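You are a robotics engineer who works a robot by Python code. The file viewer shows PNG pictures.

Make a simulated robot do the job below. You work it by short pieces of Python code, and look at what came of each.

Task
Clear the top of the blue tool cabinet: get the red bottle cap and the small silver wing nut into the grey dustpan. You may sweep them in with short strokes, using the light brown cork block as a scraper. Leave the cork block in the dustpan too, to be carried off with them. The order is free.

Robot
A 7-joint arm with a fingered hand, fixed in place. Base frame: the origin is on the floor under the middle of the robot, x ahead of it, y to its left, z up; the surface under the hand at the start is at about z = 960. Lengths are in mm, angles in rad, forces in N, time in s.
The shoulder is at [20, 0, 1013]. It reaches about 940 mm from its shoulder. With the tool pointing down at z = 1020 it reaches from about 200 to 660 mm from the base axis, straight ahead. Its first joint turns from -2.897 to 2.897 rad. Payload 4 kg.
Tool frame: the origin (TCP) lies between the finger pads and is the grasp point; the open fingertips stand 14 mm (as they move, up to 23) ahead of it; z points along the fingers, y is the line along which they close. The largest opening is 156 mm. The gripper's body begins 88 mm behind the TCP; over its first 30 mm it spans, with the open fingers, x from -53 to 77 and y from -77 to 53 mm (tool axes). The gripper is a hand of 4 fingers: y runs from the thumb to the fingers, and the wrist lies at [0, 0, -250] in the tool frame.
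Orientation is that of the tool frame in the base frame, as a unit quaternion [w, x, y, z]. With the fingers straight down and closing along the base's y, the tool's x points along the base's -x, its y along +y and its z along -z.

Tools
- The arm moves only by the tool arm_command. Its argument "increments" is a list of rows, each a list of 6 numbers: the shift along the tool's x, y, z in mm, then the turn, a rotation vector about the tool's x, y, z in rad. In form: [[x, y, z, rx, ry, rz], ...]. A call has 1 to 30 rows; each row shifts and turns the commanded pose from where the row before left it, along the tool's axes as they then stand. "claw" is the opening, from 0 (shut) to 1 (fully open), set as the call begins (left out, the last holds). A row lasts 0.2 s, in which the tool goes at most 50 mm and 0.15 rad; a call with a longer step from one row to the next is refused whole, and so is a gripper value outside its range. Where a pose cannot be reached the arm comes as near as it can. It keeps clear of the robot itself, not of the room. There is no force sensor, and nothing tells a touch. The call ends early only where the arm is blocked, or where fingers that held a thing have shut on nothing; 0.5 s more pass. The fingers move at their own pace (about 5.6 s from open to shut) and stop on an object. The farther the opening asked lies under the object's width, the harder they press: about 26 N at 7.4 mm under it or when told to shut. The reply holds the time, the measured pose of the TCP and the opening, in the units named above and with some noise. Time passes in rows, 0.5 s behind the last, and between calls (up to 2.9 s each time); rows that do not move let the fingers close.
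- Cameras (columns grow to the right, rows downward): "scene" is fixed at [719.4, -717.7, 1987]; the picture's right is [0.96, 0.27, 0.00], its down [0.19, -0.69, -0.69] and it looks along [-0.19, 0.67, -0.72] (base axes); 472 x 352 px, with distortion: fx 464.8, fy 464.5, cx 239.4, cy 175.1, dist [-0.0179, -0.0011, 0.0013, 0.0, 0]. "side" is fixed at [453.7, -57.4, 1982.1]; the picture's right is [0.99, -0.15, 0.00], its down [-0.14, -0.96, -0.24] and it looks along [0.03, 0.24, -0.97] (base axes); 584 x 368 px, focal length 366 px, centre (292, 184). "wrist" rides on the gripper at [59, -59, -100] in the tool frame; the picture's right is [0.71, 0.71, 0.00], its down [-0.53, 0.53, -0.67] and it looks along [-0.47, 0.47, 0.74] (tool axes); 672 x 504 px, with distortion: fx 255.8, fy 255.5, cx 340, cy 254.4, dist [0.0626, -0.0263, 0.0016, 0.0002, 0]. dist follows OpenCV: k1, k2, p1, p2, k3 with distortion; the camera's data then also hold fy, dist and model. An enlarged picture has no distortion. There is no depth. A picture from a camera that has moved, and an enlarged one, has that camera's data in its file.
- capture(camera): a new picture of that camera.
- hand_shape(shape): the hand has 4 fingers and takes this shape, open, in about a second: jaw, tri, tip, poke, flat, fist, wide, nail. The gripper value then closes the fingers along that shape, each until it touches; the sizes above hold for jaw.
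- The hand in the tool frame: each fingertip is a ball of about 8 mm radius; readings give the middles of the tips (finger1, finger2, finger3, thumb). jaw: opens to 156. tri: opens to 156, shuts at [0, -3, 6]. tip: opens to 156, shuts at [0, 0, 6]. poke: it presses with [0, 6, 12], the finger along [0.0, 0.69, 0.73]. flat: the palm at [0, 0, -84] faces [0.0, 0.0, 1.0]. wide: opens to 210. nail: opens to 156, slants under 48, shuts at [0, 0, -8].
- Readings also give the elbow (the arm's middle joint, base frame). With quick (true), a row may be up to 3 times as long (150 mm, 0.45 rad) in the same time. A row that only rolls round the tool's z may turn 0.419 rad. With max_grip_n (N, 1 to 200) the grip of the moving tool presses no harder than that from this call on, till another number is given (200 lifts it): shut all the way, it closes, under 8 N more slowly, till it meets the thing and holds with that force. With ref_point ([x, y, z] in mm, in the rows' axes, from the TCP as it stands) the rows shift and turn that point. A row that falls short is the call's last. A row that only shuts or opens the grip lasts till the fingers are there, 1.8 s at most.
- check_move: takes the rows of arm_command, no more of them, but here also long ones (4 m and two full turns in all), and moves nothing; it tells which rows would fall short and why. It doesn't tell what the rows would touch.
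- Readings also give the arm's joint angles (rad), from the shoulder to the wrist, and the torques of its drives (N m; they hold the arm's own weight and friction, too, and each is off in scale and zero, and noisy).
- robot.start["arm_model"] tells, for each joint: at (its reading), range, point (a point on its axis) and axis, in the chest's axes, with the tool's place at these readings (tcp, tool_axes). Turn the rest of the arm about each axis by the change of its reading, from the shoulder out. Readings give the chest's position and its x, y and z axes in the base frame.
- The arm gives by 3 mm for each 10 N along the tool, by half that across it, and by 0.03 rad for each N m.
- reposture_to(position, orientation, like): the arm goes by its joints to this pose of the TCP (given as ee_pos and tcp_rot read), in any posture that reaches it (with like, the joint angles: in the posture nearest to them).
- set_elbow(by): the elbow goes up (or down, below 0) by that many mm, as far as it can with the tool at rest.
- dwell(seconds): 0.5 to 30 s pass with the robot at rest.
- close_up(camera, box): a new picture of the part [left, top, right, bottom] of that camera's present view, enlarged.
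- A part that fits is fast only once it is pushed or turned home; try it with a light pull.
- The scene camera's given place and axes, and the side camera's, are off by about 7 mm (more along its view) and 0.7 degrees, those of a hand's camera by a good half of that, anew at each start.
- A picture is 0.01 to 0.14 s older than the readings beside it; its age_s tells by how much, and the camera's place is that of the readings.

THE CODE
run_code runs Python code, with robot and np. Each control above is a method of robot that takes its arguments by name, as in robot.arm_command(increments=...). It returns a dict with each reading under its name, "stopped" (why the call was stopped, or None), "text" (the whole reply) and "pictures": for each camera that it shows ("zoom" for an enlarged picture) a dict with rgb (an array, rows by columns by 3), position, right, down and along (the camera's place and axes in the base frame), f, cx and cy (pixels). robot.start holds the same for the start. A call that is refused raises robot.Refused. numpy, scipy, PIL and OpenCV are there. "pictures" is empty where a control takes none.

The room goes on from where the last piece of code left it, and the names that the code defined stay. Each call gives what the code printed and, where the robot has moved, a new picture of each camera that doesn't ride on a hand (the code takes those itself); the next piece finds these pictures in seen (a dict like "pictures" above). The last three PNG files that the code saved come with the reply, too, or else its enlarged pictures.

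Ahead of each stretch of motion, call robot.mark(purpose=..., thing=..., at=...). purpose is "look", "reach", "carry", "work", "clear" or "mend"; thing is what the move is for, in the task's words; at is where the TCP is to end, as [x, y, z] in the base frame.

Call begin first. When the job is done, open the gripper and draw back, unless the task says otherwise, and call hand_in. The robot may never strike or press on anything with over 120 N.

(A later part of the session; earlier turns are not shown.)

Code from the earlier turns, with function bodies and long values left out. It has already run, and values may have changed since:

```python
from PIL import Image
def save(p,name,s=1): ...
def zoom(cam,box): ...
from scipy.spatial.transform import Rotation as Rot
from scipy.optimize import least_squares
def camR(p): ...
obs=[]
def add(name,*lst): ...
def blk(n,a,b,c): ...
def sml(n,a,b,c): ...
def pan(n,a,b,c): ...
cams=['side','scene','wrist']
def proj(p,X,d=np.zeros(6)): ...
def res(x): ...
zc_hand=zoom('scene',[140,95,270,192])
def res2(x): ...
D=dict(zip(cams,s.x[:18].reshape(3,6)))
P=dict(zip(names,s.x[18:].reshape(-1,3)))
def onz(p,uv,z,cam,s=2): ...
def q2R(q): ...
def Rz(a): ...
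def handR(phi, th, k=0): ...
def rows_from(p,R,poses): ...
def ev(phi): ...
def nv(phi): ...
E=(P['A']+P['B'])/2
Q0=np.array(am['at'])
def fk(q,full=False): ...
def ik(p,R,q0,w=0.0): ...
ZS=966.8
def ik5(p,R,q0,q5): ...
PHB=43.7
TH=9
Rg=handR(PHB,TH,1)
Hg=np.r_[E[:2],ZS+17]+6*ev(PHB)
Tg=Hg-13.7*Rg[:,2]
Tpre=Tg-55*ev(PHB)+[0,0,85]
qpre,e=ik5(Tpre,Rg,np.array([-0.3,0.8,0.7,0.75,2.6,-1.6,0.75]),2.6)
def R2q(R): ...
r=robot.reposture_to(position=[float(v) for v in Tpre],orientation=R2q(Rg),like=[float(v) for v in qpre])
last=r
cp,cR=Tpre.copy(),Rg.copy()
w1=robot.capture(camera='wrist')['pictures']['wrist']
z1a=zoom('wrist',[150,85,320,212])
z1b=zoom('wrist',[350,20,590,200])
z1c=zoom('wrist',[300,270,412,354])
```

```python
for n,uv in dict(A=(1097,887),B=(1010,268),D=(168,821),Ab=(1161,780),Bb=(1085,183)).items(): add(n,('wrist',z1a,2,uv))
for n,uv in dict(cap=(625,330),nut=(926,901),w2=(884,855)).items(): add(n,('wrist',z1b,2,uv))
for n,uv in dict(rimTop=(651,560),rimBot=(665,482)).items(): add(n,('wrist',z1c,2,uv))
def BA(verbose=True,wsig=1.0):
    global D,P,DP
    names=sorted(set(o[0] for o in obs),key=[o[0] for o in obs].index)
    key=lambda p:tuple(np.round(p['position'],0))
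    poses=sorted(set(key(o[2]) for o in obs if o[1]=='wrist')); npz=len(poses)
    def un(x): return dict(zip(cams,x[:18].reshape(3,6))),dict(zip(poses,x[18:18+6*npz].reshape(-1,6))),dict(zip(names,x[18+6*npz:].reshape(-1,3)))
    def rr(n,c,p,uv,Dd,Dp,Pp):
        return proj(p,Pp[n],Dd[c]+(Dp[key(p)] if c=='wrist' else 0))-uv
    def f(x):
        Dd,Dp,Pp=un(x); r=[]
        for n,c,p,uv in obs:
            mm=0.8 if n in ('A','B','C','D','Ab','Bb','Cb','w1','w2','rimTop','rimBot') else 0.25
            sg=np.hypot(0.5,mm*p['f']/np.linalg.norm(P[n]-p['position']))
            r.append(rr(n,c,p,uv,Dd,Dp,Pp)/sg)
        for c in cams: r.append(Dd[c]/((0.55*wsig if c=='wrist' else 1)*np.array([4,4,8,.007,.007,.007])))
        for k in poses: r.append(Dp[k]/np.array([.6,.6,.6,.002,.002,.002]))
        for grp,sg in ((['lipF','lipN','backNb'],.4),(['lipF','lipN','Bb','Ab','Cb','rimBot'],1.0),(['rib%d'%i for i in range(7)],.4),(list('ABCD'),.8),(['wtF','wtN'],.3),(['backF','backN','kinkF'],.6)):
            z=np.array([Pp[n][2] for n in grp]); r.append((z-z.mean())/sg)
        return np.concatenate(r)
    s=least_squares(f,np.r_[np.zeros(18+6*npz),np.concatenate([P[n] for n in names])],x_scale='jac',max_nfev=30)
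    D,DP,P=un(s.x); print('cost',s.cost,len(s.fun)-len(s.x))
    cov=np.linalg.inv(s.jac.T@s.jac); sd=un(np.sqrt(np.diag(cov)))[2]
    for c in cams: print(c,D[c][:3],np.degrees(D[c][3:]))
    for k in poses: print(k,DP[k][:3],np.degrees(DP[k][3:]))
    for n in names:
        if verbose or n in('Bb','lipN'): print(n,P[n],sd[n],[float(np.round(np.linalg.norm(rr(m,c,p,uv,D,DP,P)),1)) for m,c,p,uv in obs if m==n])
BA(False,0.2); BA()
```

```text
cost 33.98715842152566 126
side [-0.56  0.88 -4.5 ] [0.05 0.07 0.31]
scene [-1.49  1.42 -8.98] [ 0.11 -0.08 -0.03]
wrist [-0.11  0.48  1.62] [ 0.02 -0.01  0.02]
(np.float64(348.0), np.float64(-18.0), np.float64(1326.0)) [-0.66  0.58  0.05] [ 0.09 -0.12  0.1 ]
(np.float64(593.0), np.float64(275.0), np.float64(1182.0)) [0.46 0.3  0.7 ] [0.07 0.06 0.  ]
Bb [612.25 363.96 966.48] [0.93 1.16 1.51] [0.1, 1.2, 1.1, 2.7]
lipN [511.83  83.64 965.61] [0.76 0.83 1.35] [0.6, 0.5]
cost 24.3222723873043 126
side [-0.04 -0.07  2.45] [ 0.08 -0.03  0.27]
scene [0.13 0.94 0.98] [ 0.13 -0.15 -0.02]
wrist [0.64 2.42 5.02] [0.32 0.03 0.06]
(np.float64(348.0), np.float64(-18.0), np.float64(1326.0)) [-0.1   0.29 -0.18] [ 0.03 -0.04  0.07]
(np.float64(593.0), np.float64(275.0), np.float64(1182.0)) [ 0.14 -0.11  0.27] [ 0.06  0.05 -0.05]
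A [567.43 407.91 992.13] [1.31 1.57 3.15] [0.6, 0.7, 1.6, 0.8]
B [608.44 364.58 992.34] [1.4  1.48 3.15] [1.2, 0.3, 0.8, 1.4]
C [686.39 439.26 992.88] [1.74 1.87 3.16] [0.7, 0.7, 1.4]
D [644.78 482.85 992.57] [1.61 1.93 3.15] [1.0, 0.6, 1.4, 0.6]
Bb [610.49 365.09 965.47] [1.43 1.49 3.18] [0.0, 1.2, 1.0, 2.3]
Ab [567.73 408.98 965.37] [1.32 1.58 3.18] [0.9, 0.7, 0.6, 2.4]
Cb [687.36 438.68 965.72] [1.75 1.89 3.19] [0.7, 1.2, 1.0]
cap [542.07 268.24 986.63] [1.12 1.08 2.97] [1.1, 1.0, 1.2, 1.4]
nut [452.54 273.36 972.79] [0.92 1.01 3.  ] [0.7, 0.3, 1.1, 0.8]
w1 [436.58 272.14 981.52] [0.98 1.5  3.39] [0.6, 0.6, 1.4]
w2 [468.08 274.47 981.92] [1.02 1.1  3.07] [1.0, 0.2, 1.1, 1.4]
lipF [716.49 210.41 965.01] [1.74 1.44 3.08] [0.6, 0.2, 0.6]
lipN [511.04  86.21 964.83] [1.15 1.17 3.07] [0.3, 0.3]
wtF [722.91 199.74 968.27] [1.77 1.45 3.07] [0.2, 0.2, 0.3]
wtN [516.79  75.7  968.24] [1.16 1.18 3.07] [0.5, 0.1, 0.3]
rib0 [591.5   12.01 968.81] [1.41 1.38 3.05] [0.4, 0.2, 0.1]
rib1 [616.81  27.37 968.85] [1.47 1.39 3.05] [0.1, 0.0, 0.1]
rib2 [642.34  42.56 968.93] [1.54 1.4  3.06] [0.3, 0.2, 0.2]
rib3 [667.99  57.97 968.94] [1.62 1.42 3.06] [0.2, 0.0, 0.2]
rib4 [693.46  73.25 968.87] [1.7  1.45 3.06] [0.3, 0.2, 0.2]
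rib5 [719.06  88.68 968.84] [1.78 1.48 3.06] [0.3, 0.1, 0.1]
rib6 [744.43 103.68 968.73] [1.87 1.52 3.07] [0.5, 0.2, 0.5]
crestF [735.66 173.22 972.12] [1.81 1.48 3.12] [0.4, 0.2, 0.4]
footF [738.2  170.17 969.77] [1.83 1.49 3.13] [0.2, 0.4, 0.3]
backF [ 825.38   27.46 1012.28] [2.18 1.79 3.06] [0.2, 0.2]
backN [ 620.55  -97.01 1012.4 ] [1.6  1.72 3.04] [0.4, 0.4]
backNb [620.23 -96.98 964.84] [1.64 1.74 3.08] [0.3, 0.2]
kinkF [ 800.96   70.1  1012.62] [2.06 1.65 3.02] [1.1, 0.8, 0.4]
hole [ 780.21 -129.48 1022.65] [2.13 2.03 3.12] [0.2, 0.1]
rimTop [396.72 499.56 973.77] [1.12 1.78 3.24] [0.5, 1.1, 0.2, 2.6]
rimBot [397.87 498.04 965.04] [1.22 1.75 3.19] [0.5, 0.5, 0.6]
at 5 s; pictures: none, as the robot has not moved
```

```python
from PIL import ImageDraw
def overlay_tips(p,cam,rd,name,s=2,extra=None,rad=8):
    im=Image.fromarray(np.asarray(p['rgb']).astype(np.uint8)); im=im.resize((int(im.width*s),int(im.height*s)),Image.BICUBIC); dr=ImageDraw.Draw(im)
    Rr=q2R(rd['tcp_rot']); 
    for t in rd['fingertips']:
        X=np.array(rd['ee_pos'])+Rr@np.array(t); v=X-p['position']; v/=np.linalg.norm(v); a=np.cross(v,[0.3,0.5,1]); a/=np.linalg.norm(a); b=np.cross(v,a)
        pts=[tuple(s*proj(p,X+rad*(np.cos(w)*a+np.sin(w)*b),D[cam])) for w in np.linspace(0,2*np.pi,40)]
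        dr.line(pts,fill=(255,255,0),width=1)
    for ln in (extra or []): dr.line([tuple(s*proj(p,X,D[cam])) for X in ln],fill=(0,255,0),width=1)
    im.save(name)
z1d=zoom('scene',[240,95,320,155]); overlay_tips(z1d,'scene',last,'a.png',2.5)
z1e=zoom('wrist',[190,250,490,450]); overlay_tips(z1e,'wrist',last,'b.png',2)
overlay_tips(zc_hand,'scene',robot.start,'c.png',2.5)
```

```text
at 5 s; pictures: a.png, b.png, c.png
```

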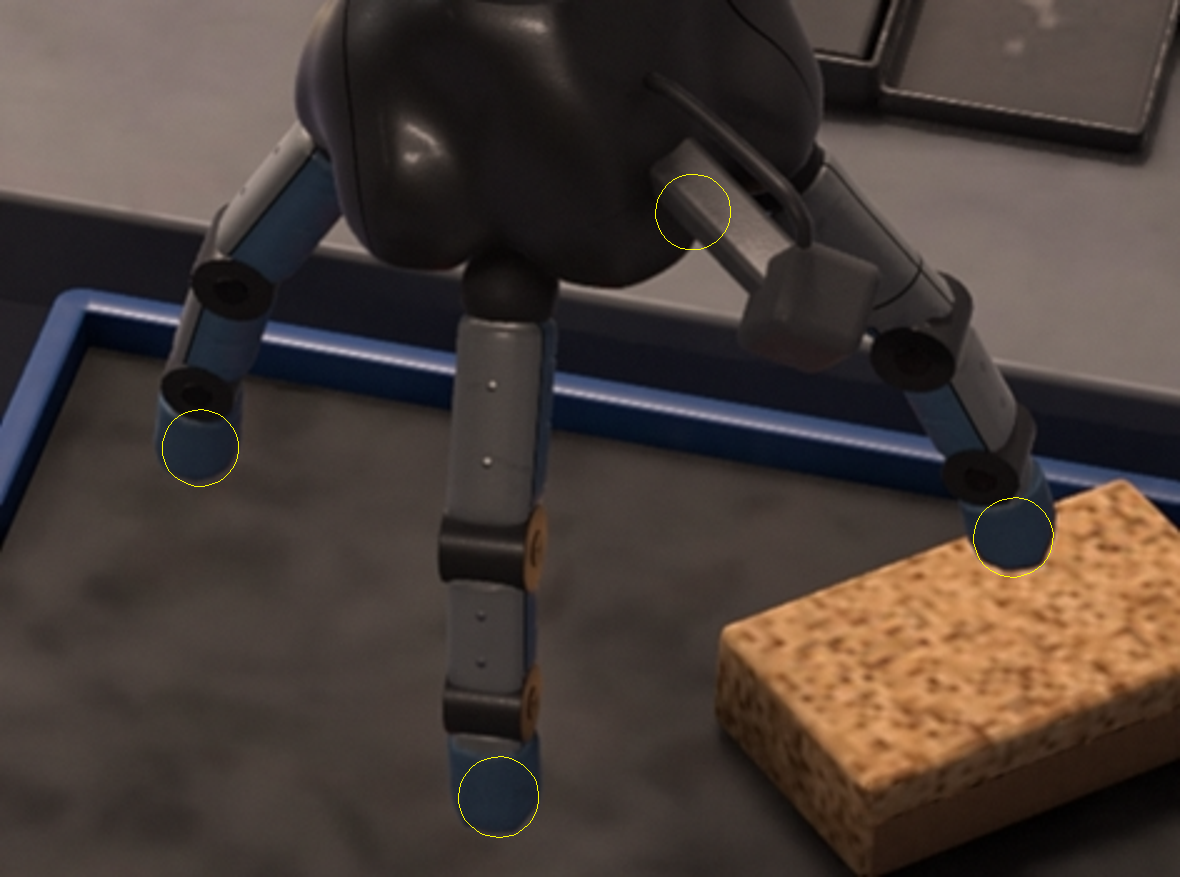

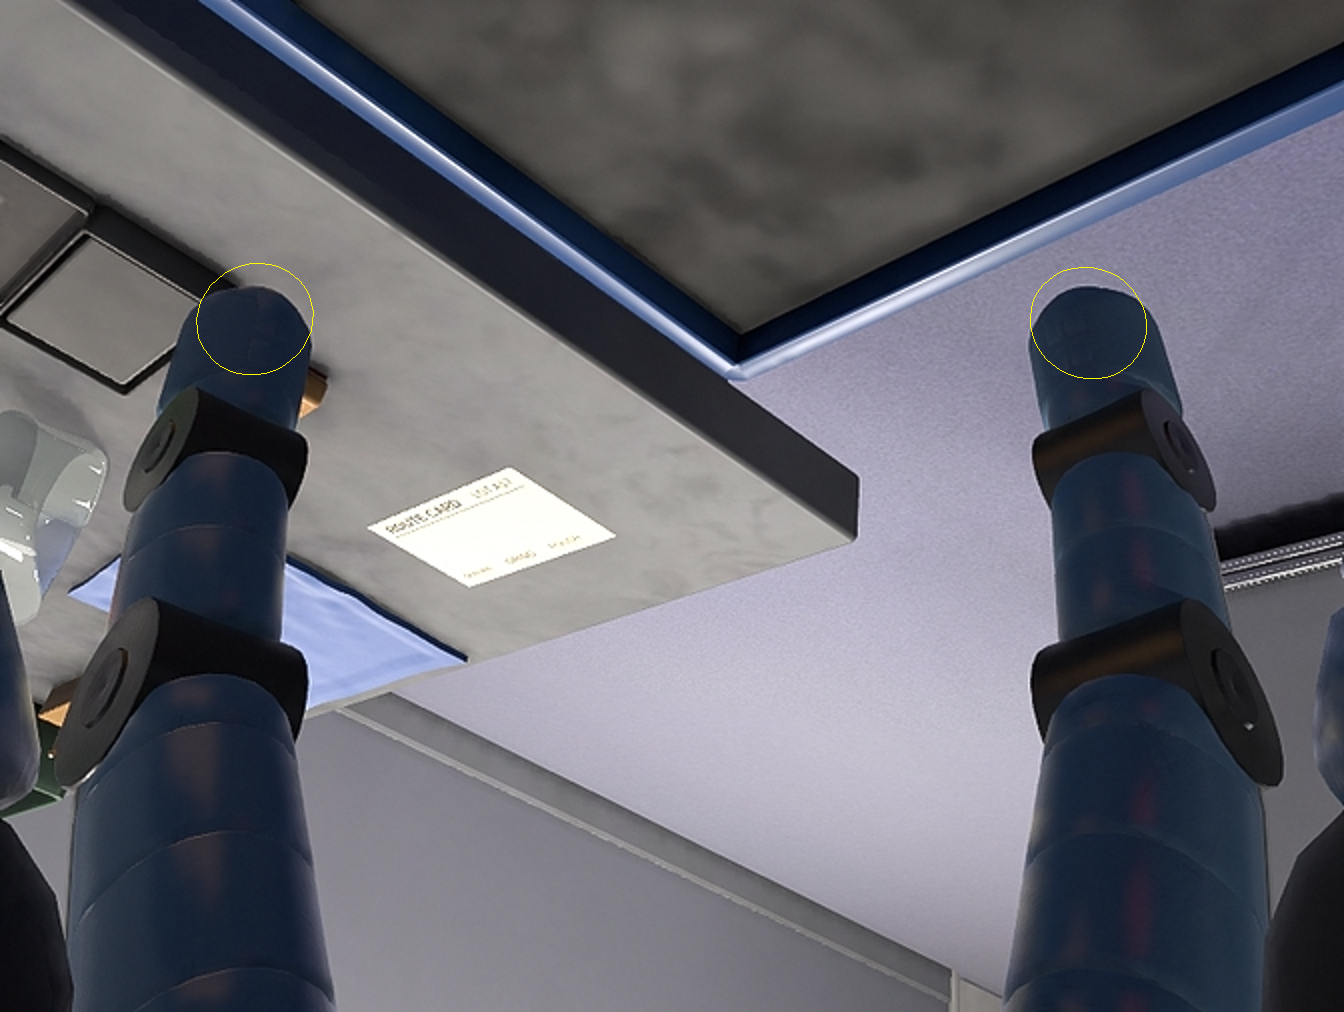

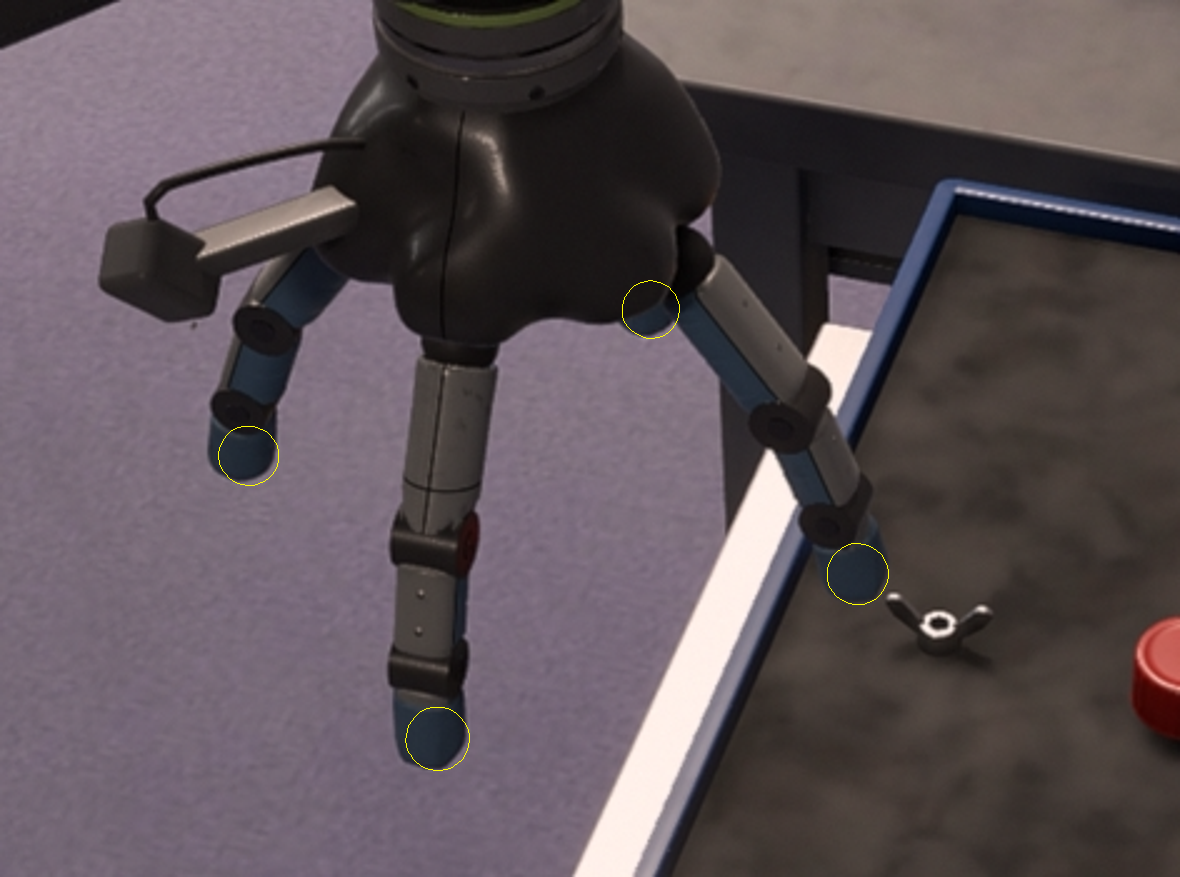

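```python
from scipy.spatial.transform import Slerp
def go(poses,claw=None,check=True,**kw):
    global cp,cR,last
    rows=rows_from(cp,cR,poses)
    if check:
        t=robot.check_move(increments=rows)['text']
        if 'would fall short' in t: print(t); raise Exception('short')
    if claw is not None: kw['claw']=claw
    last=robot.arm_command(increments=rows,**kw)
    cp,cR=np.array(poses[-1][0],float),poses[-1][1]
    print(last['text']); print('stopped',last['stopped'],'cmd',cp,'err',np.array(last['ee_pos'])-cp,np.degrees(Rot.from_matrix(q2R(last['tcp_rot'])@cR.T).as_rotvec()))
    return last
def line(p0,R0_,p1,R1,n,ease=True):
    sl=Slerp([0,1],Rot.from_matrix([R0_,R1])); out=[]
    for i in range(1,n+1):
        t=i/n; t=t*t*(3-2*t) if ease else t
        out.append((p0+(p1-p0)*t,sl(t).as_matrix()))
    return out
ZS=963.7; PHB=43.9; TH=9
E=np.array([588.6,386.2,ZS])
Rg=handR(PHB,TH,1); Hg=E+[0,0,15.3]+5*ev(PHB); Tg=Hg-15*Rg[:,2]
T1=Tg+[0,0,10]-6*ev(PHB); print(Tg,T1)
robot.mark(purpose='reach',thing='light brown cork block',at=[float(v) for v in Tg])
go(line(cp,cR,T1,Rg,8),claw=0.72)
w2=robot.capture(camera='wrist')['pictures']['wrist']; save(w2,'w.png',2)
z2d=zoom('scene',[255,108,335,168]); overlay_tips(z2d,'scene',last,'a.png',2.5)
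```

```text
[590.51 388.04 993.82] [ 586.19  383.88 1003.82]
time: 7.0
ee_pos: [585.9, 384.2, 1002.0]
tcp_rot: [0.079, -0.696, 0.714, -0.001]
finger_gap: 110.7
shape: jaw
fingertips: [[63.7, -0.5, 6.3], [-0.4, 64.6, 6.4], [-63.8, 0.5, 6.1], [0.0, -64.3, 6.4]]
joint angles: [-0.384, 1.035, 0.829, 0.49, 2.443, -1.592, 0.768]
joint torques: [0.46, -29.59, 3.65, -4.54, -0.02, 0.36, 0.07]
elbow: [279.8, 134.4, 1158.2]
joints allow a turn about the tool's z of: [2.269, -3.84]
chest position: [0.6, -0.1, 1013.5]
chest axes: [[1.0, 0.0, 0.0], [0.0, 1.0, 0.0], [0.0, 0.0, 1.0]]
stopped None cmd [ 586.19  383.88 1003.82] err [-0.29  0.32 -1.82] [ 0.04 -0.04 -0.36]
at 7 s; pictures: scene, side, w.png, a.png
```

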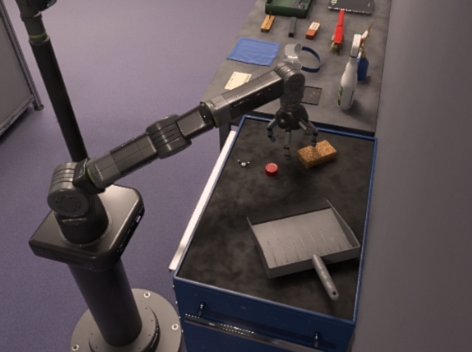

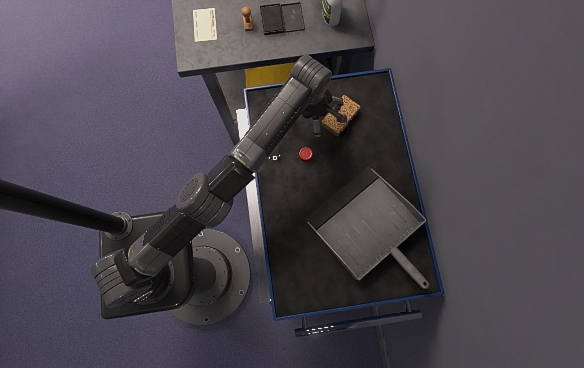

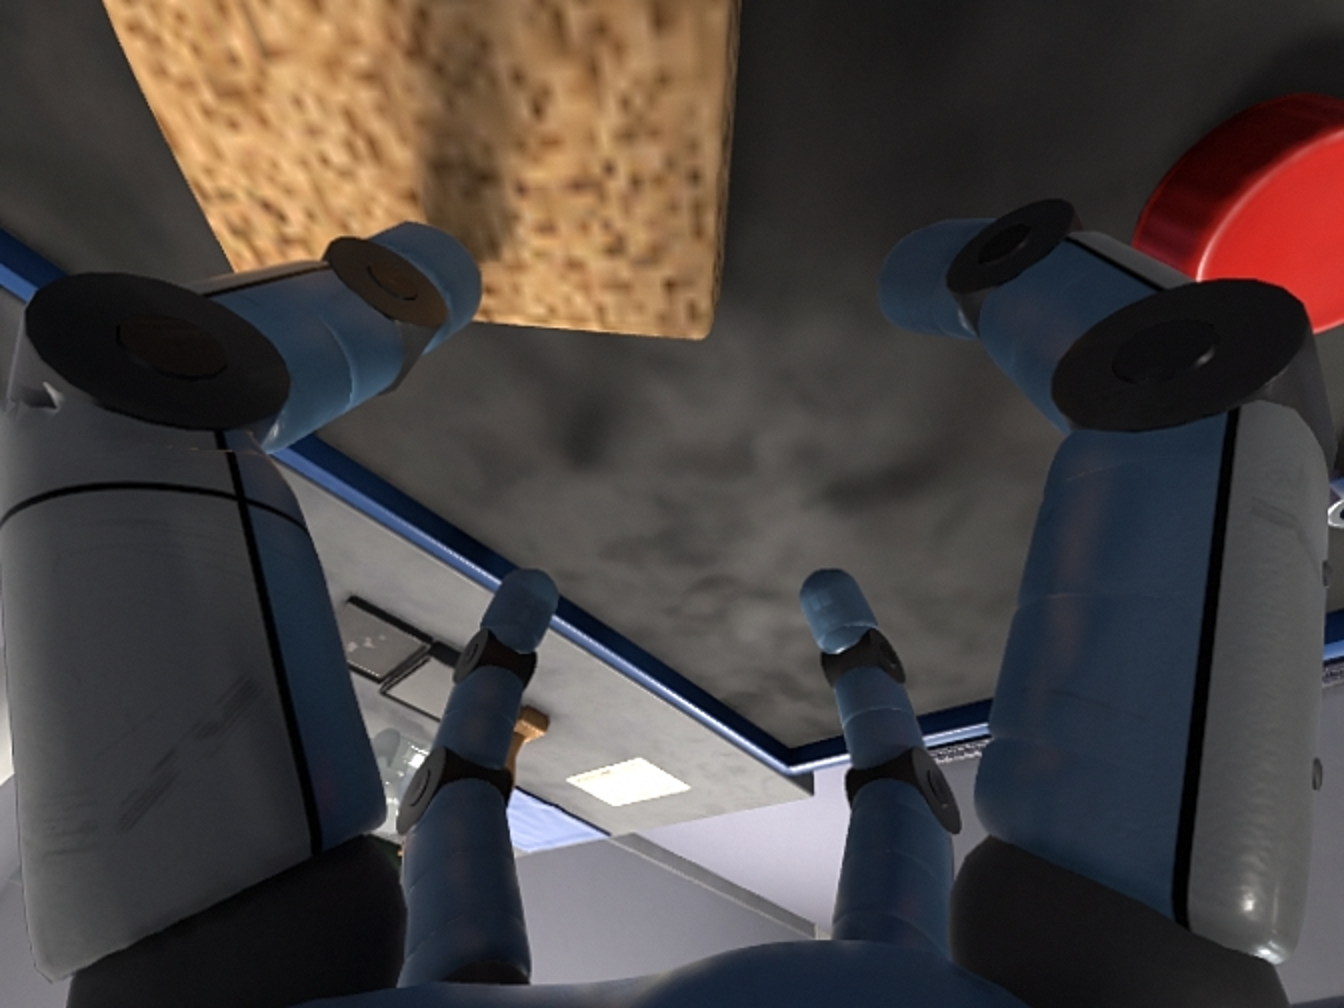

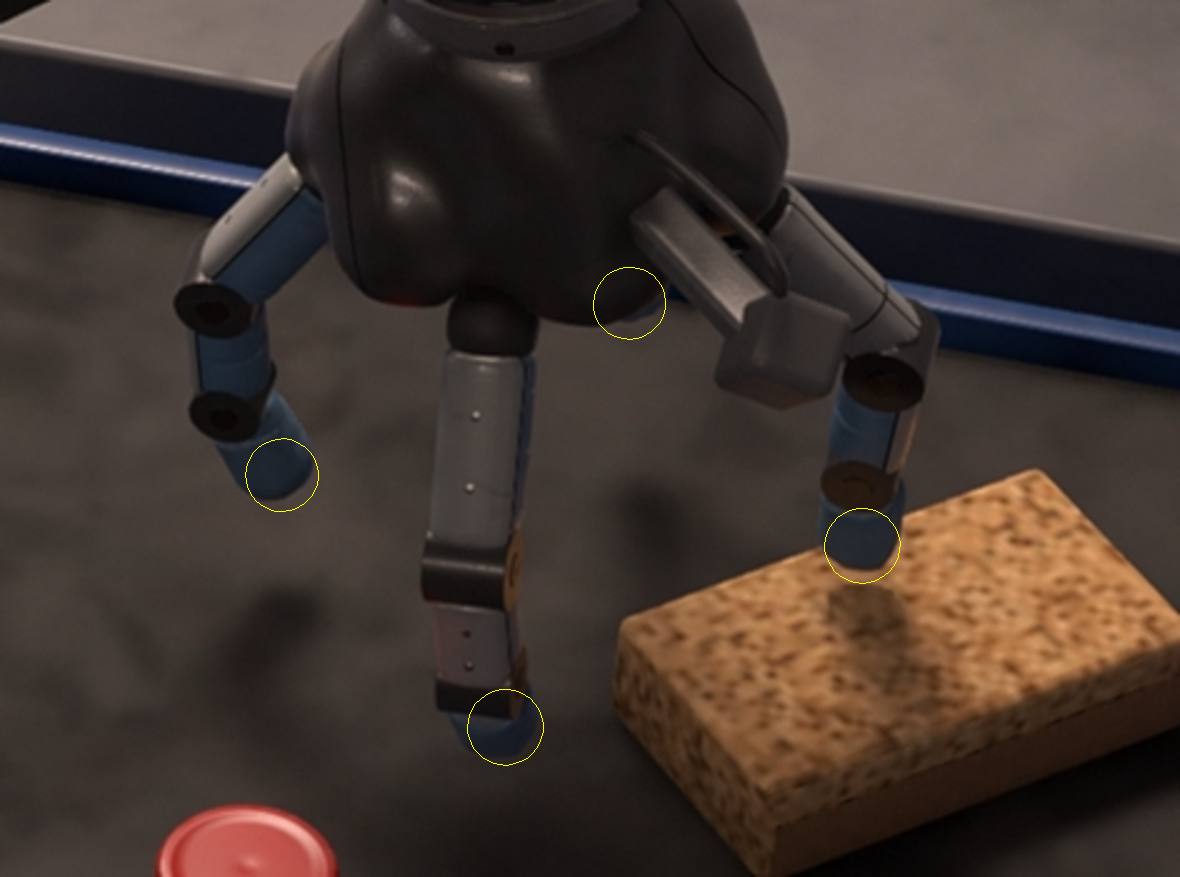

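```python
z2s=zoom('side',[290,85,387,146]); save(z2s,'a.png',2)
z2c=zoom('scene',[275,122,354,181]); save(z2c,'b.png',2)
z2w=zoom('wrist',[40,0,400,270]); save(z2w,'c.png',2)
```

```text
at 7 s; pictures: a.png, b.png, c.png
```

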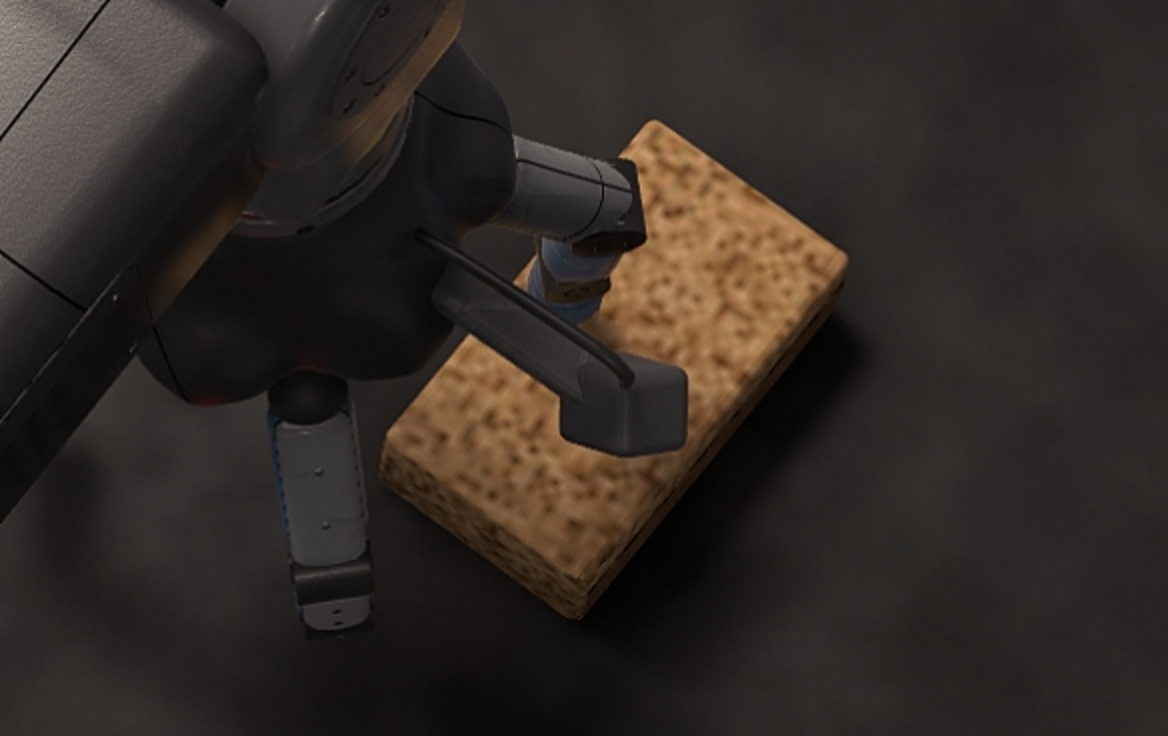

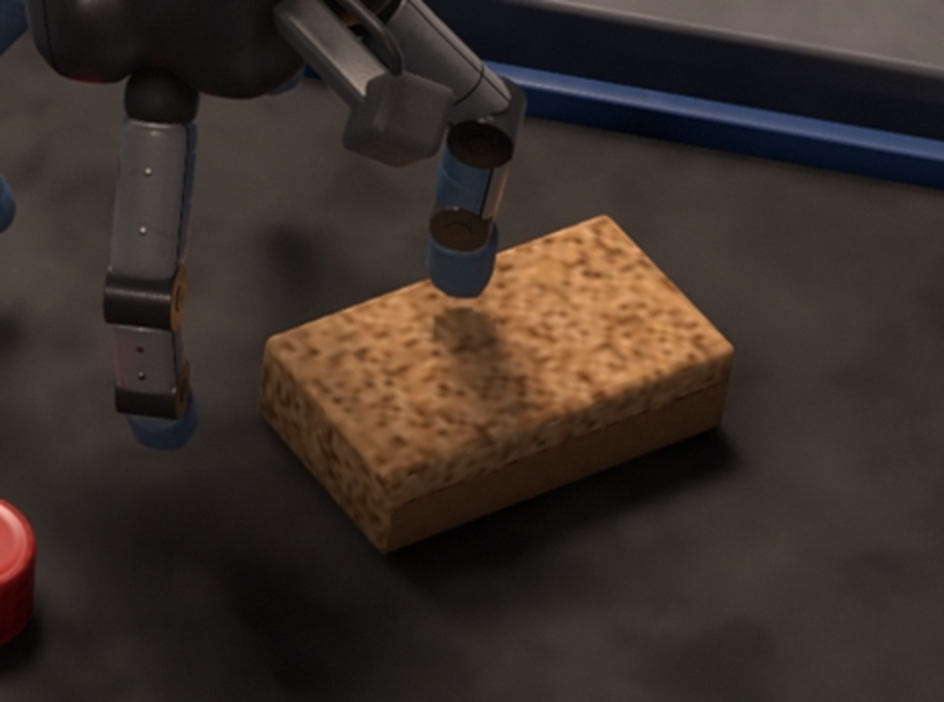

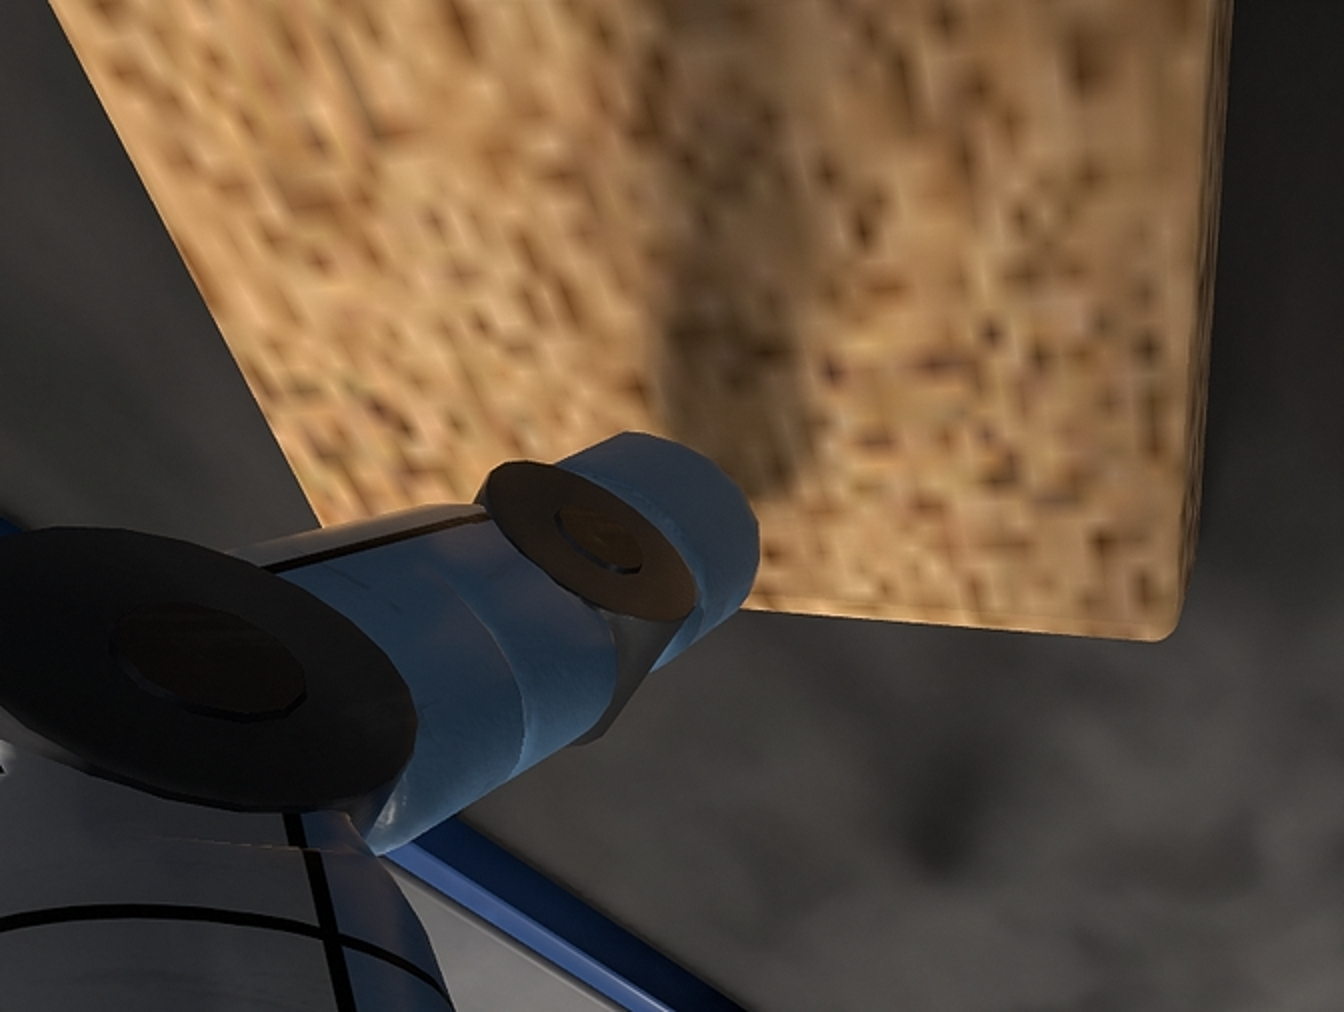

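```python
z2r=zoom('wrist',[340,335,452,419]); save(z2r,'a.png',2)
z2e=zoom('wrist',[170,80,510,335]); overlay_tips(z2e,'wrist',last,'b.png',2)
for n in ['rimTop','rimBot']: print(n,2*proj(z2r,P[n],D['wrist']))
new={}
for n,a,b in [('A',(385,435),(267,340)),('B',(581,576),(388,478)),('C',(849,257),(734,347)),('D',(653,118),(605,213))]:
    pa,pb=onz(z2s,a,P[n][2],'side'),onz(z2c,b,P[n][2],'scene'); new[n]=(pa+pb)/2; print(n,pa,pb,new[n]-P[n])
print('wrist edges')
for uv in [(760,610),(1150,642),(50,2),(318,524),(1205,10),(1178,600)]: print(onz(z2w,uv,992,'wrist'))
print(w2['position'],q2R(last['tcp_rot']).T@(w2['position']-last['ee_pos']), cR.T@(w2['position']-cp), fk(last['joint angles'])[0])
```

```text
rimTop [664.14 595.55]
rimBot [669.48 490.27]
A [603.38 357.44 992.13] [604.06 356.73 992.13] [ 36.29 -50.83   0.  ]
B [643.54 314.47 992.34] [643.8  313.61 992.34] [ 35.23 -50.54   0.  ]
C [722.96 386.   992.88] [723.04 386.33 992.88] [ 36.61 -53.09   0.  ]
D [682.68 429.89 992.57] [682.58 430.33 992.57] [ 37.85 -52.74   0.  ]
wrist edges
[641.17 392.58 992.  ]
[605.36 359.5  992.  ]
[718.71 392.13 992.  ]
[687.52 426.58 992.  ]
[639.56 318.73 992.  ]
[606.68 353.6  992.  ]
[ 631.6  312.6 1101.9] [  59.14  -58.78 -101.2 ] [ 59.4  -57.77 -99.49] [ 586.52  383.55 1003.36]
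at 7 s; pictures: a.png, b.png
```

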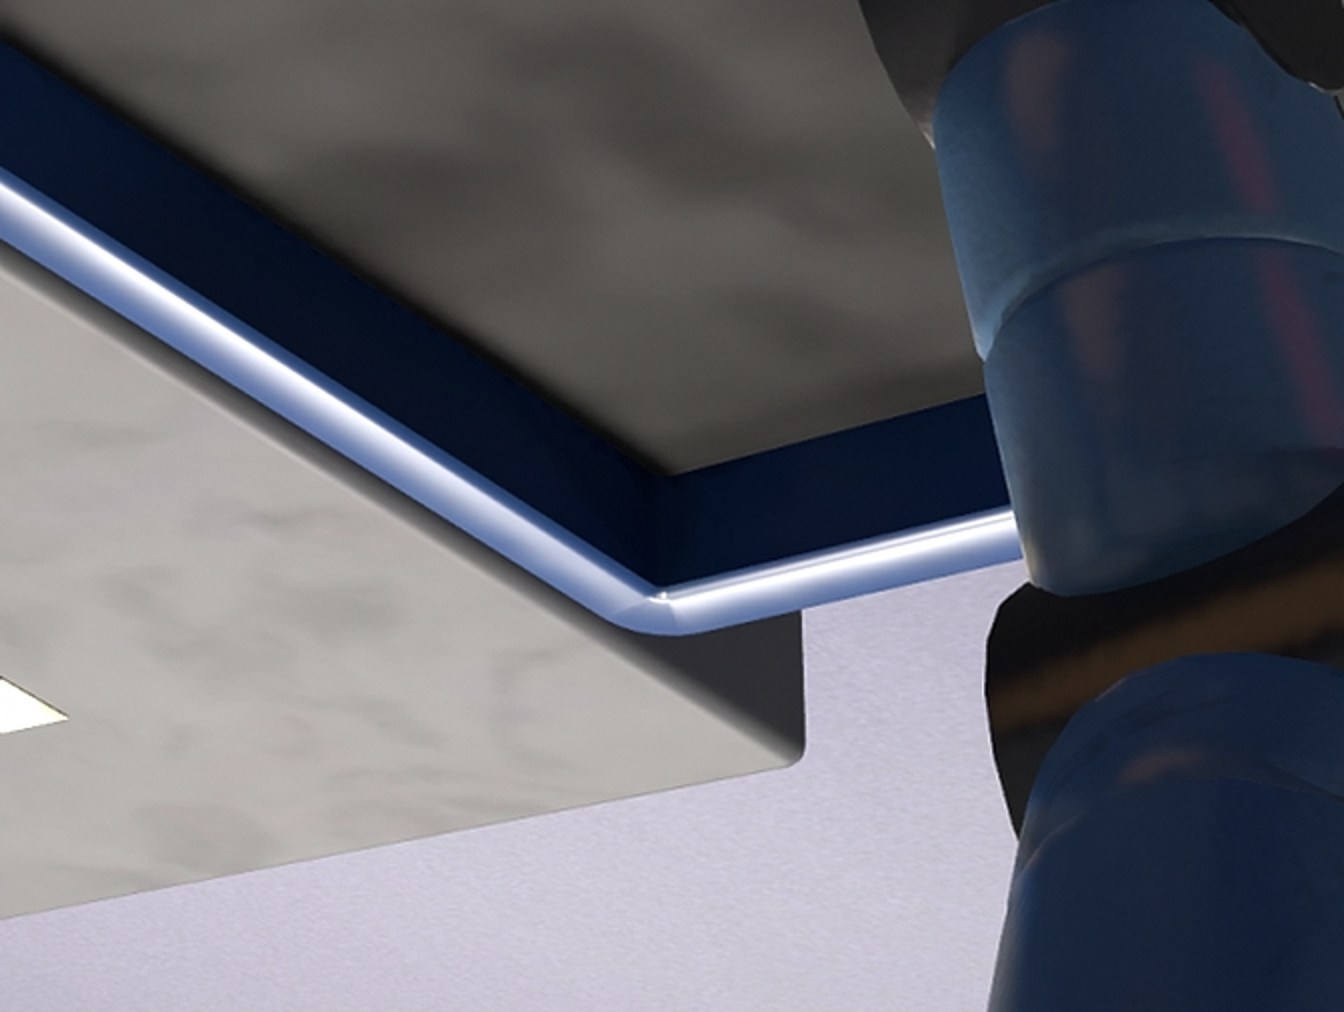

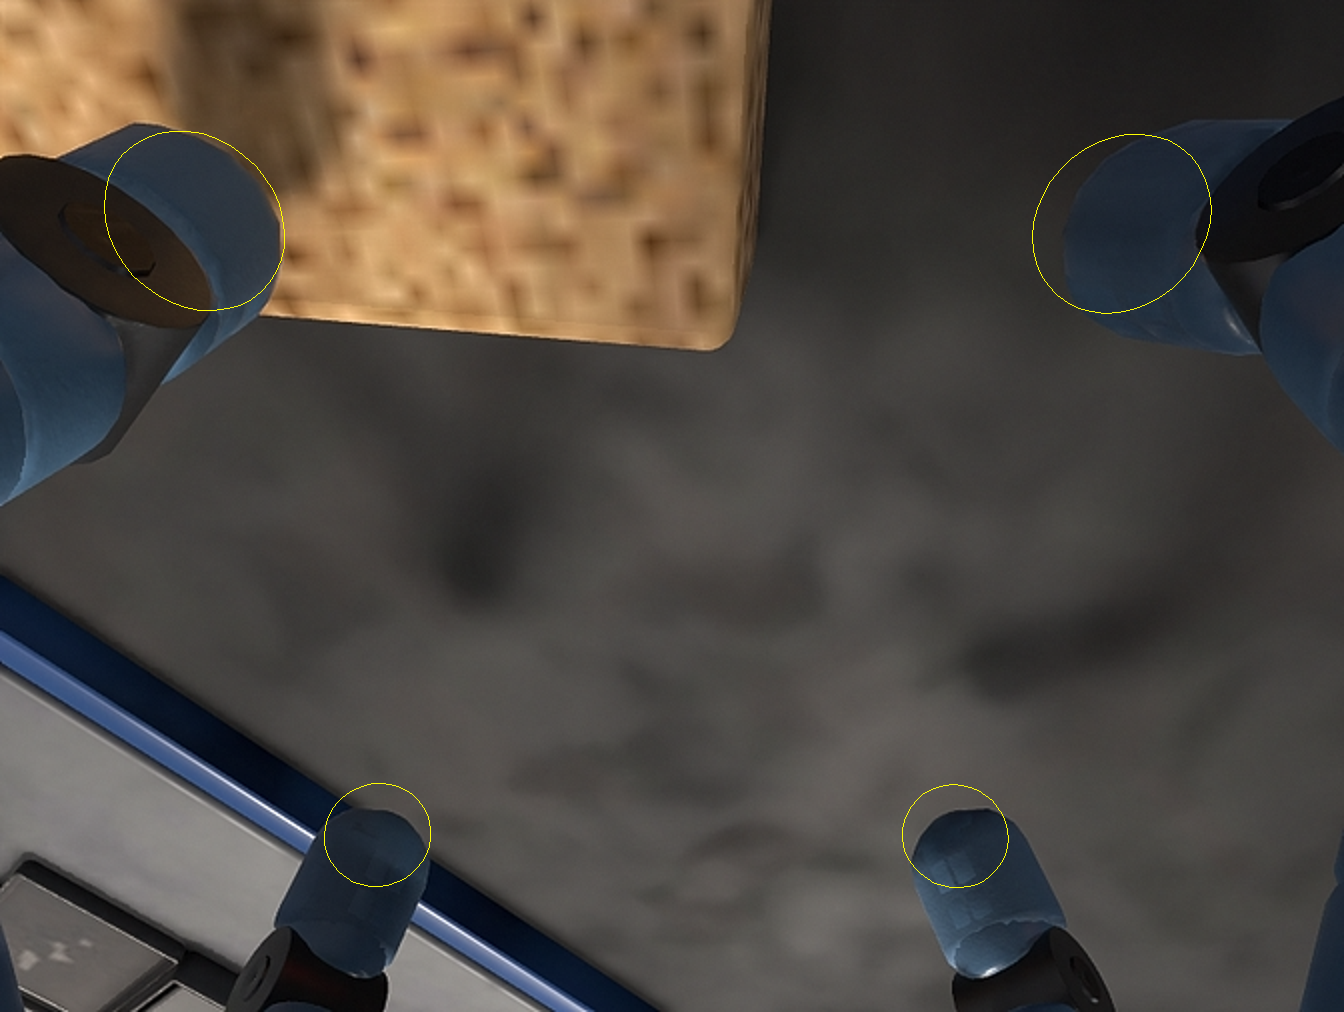

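```python
ZS=964.0; PHB=42.6; TH=9
E=np.array([624.0,335.7,ZS])
Rg=handR(PHB,TH,1); Hg=E+[0,0,15.8]+4.5*ev(PHB); Tg=Hg-6.3*Rg[:,2]
d=cp-Tg; e_,n_=ev(PHB),nv(PHB); print(Tg,d@e_,d@n_,d[2],np.linalg.norm(Tg-250*Rg[:,2]-[20.6,0,1013.5]))
way=[(-1,-58,22),(-6,-45,25),(-10,-28,26),(-11,-12,25),(-11,-2,22),(-9,0,15),(-5,0,7),(-1.5,0,2),(0,0,0)]
sl=Slerp([0,1],Rot.from_matrix([cR,Rg]))
poses=[(Tg+a*e_+b*n_+[0,0,c],sl(min(1,(i+1)/5)).as_matrix()) for i,(a,b,c) in enumerate(way)]
print([round(np.linalg.norm(p-250*R_[:,2]-[20.6,0,1013.5]),1) for p,R_ in poses])
robot.mark(purpose='reach',thing='light brown cork block',at=[float(v) for v in Tg])
go(poses,claw=0.70)
w3=robot.capture(camera='wrist')['pictures']['wrist']; save(w3,'w.png',2)
z3d=zoom('scene',[270,118,350,178]); overlay_tips(z3d,'scene',last,'a.png',2.5)
```

```text
[626.59 338.08 986.02] 1.2642811013567947 -61.05838867938018 17.792888563177712 691.6747064019238
[np.float64(687.1), np.float64(685.6), np.float64(685.4), np.float64(687.4), np.float64(688.5), np.float64(688.4), np.float64(689.3), np.float64(690.9), np.float64(691.7)]
time: 9.1
ee_pos: [626.2, 337.0, 985.4]
tcp_rot: [0.08, -0.69, 0.72, -0.002]
finger_gap: 109.3
shape: jaw
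fingertips: [[63.1, -0.2, 6.4], [0.0, 63.6, 6.3], [-63.5, 0.6, 6.0], [0.0, -63.0, 5.3]]
joint angles: [-0.339, 1.107, 0.827, 0.38, 2.426, -1.604, 0.665]
joint torques: [-0.04, -29.74, 3.1, -4.33, 0.01, 0.18, 0.02]
elbow: [296.3, 124.9, 1137.4]
joints allow a turn about the tool's z of: [2.443, -3.665]
chest position: [0.6, -0.1, 1013.5]
chest axes: [[1.0, 0.0, 0.0], [0.0, 1.0, 0.0], [0.0, 0.0, 1.0]]
stopped None cmd [626.59 338.08 986.02] err [-0.39 -1.08 -0.62] [ 0.09 -0.15 -0.04]
at 9 s; pictures: scene, side, w.png, a.png
```

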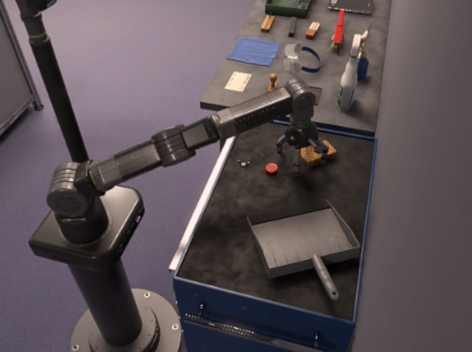

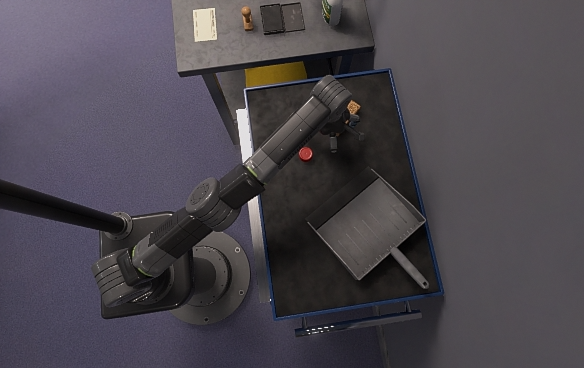

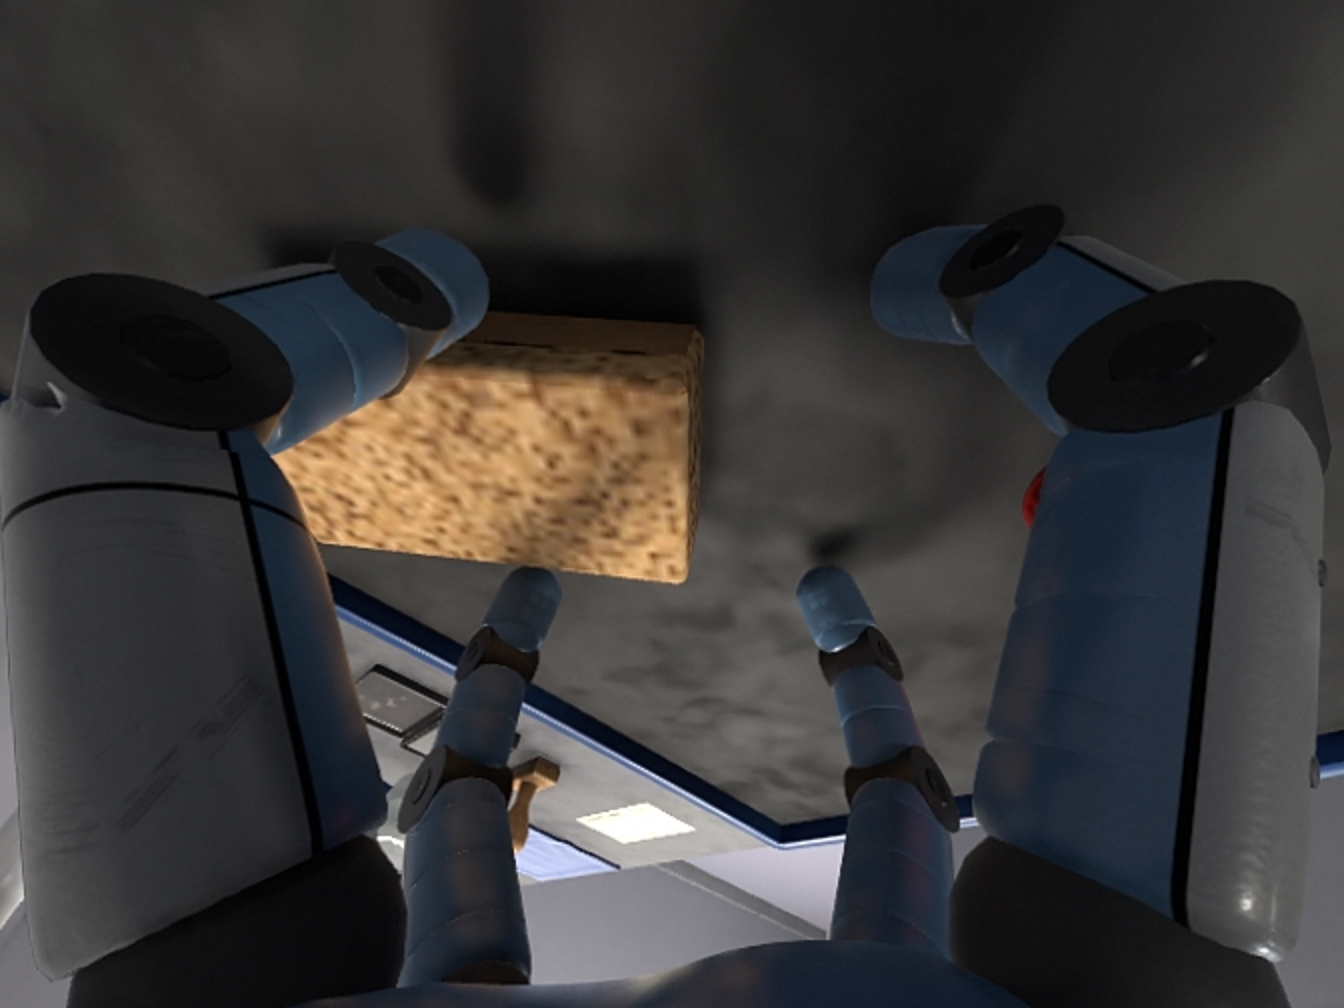

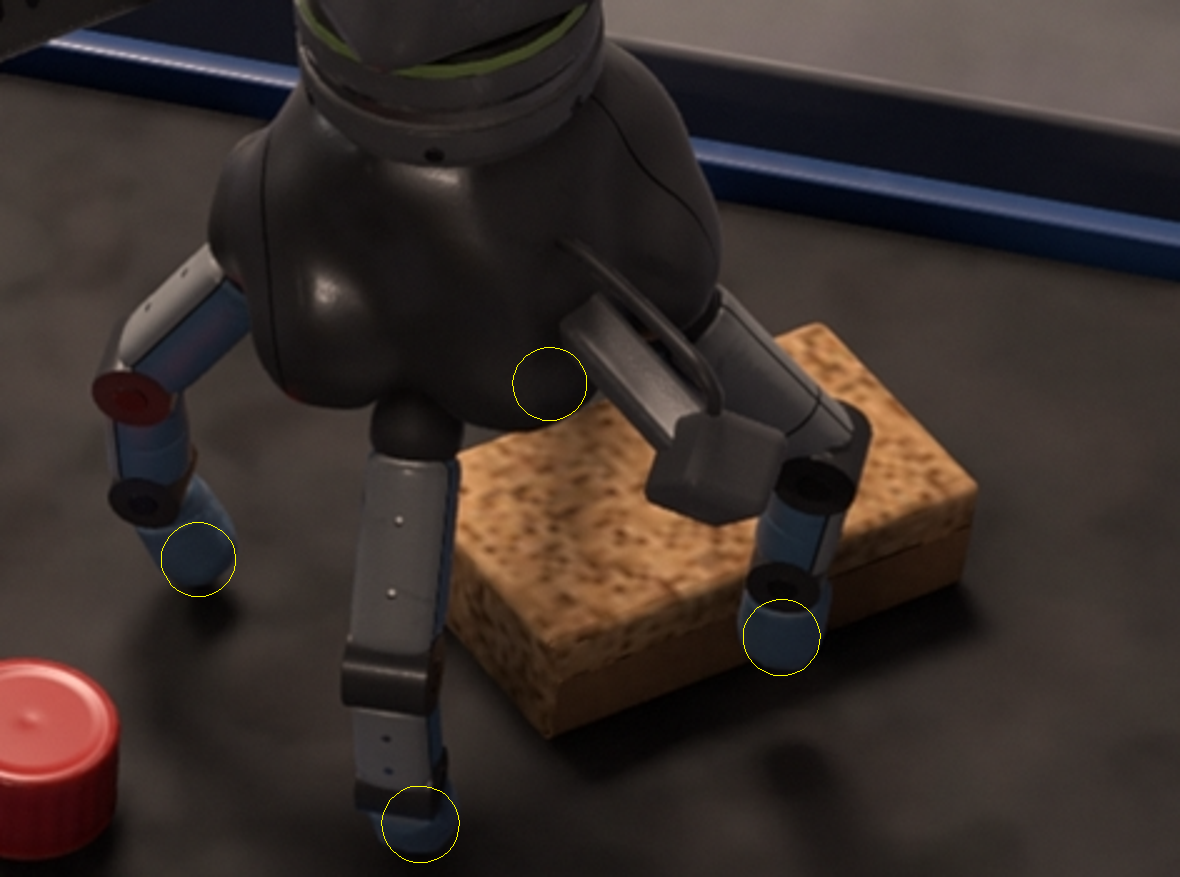

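```python
Tg=Tg+[0,0,-2.0]
robot.mark(purpose='reach',thing='light brown cork block',at=[float(v) for v in Tg])
go([(Tg,Rg),(Tg,Rg),(Tg,Rg)],claw=0.0,max_grip_n=16)
w4=robot.capture(camera='wrist')['pictures']['wrist']; save(w4,'w.png',2)
z4d=zoom('scene',[270,118,350,178]); overlay_tips(z4d,'scene',last,'a.png',2.5)
```

```text
time: 10.3
ee_pos: [626.5, 338.9, 984.2]
tcp_rot: [0.08, -0.69, 0.719, -0.002]
finger_gap: 88.2
shape: jaw
fingertips: [[49.2, 0.5, 6.2], [0.8, 48.1, 5.0], [-51.6, 0.2, 5.9], [0.1, -54.7, 6.2]]
joint angles: [-0.328, 1.101, 0.829, 0.405, 2.428, -1.592, 0.672]
joint torques: [0.74, -30.33, 3.5, -4.18, 0.12, 0.21, 0.06]
elbow: [298.2, 124.6, 1138.3]
joints allow a turn about the tool's z of: [2.443, -3.665]
chest position: [0.6, -0.1, 1013.5]
chest axes: [[1.0, 0.0, 0.0], [0.0, 1.0, 0.0], [0.0, 0.0, 1.0]]
stopped None cmd [626.59 338.08 984.02] err [-0.09  0.82  0.18] [ 0.09 -0.16  0.04]
at 10 s; pictures: scene, side, w.png, a.png
```

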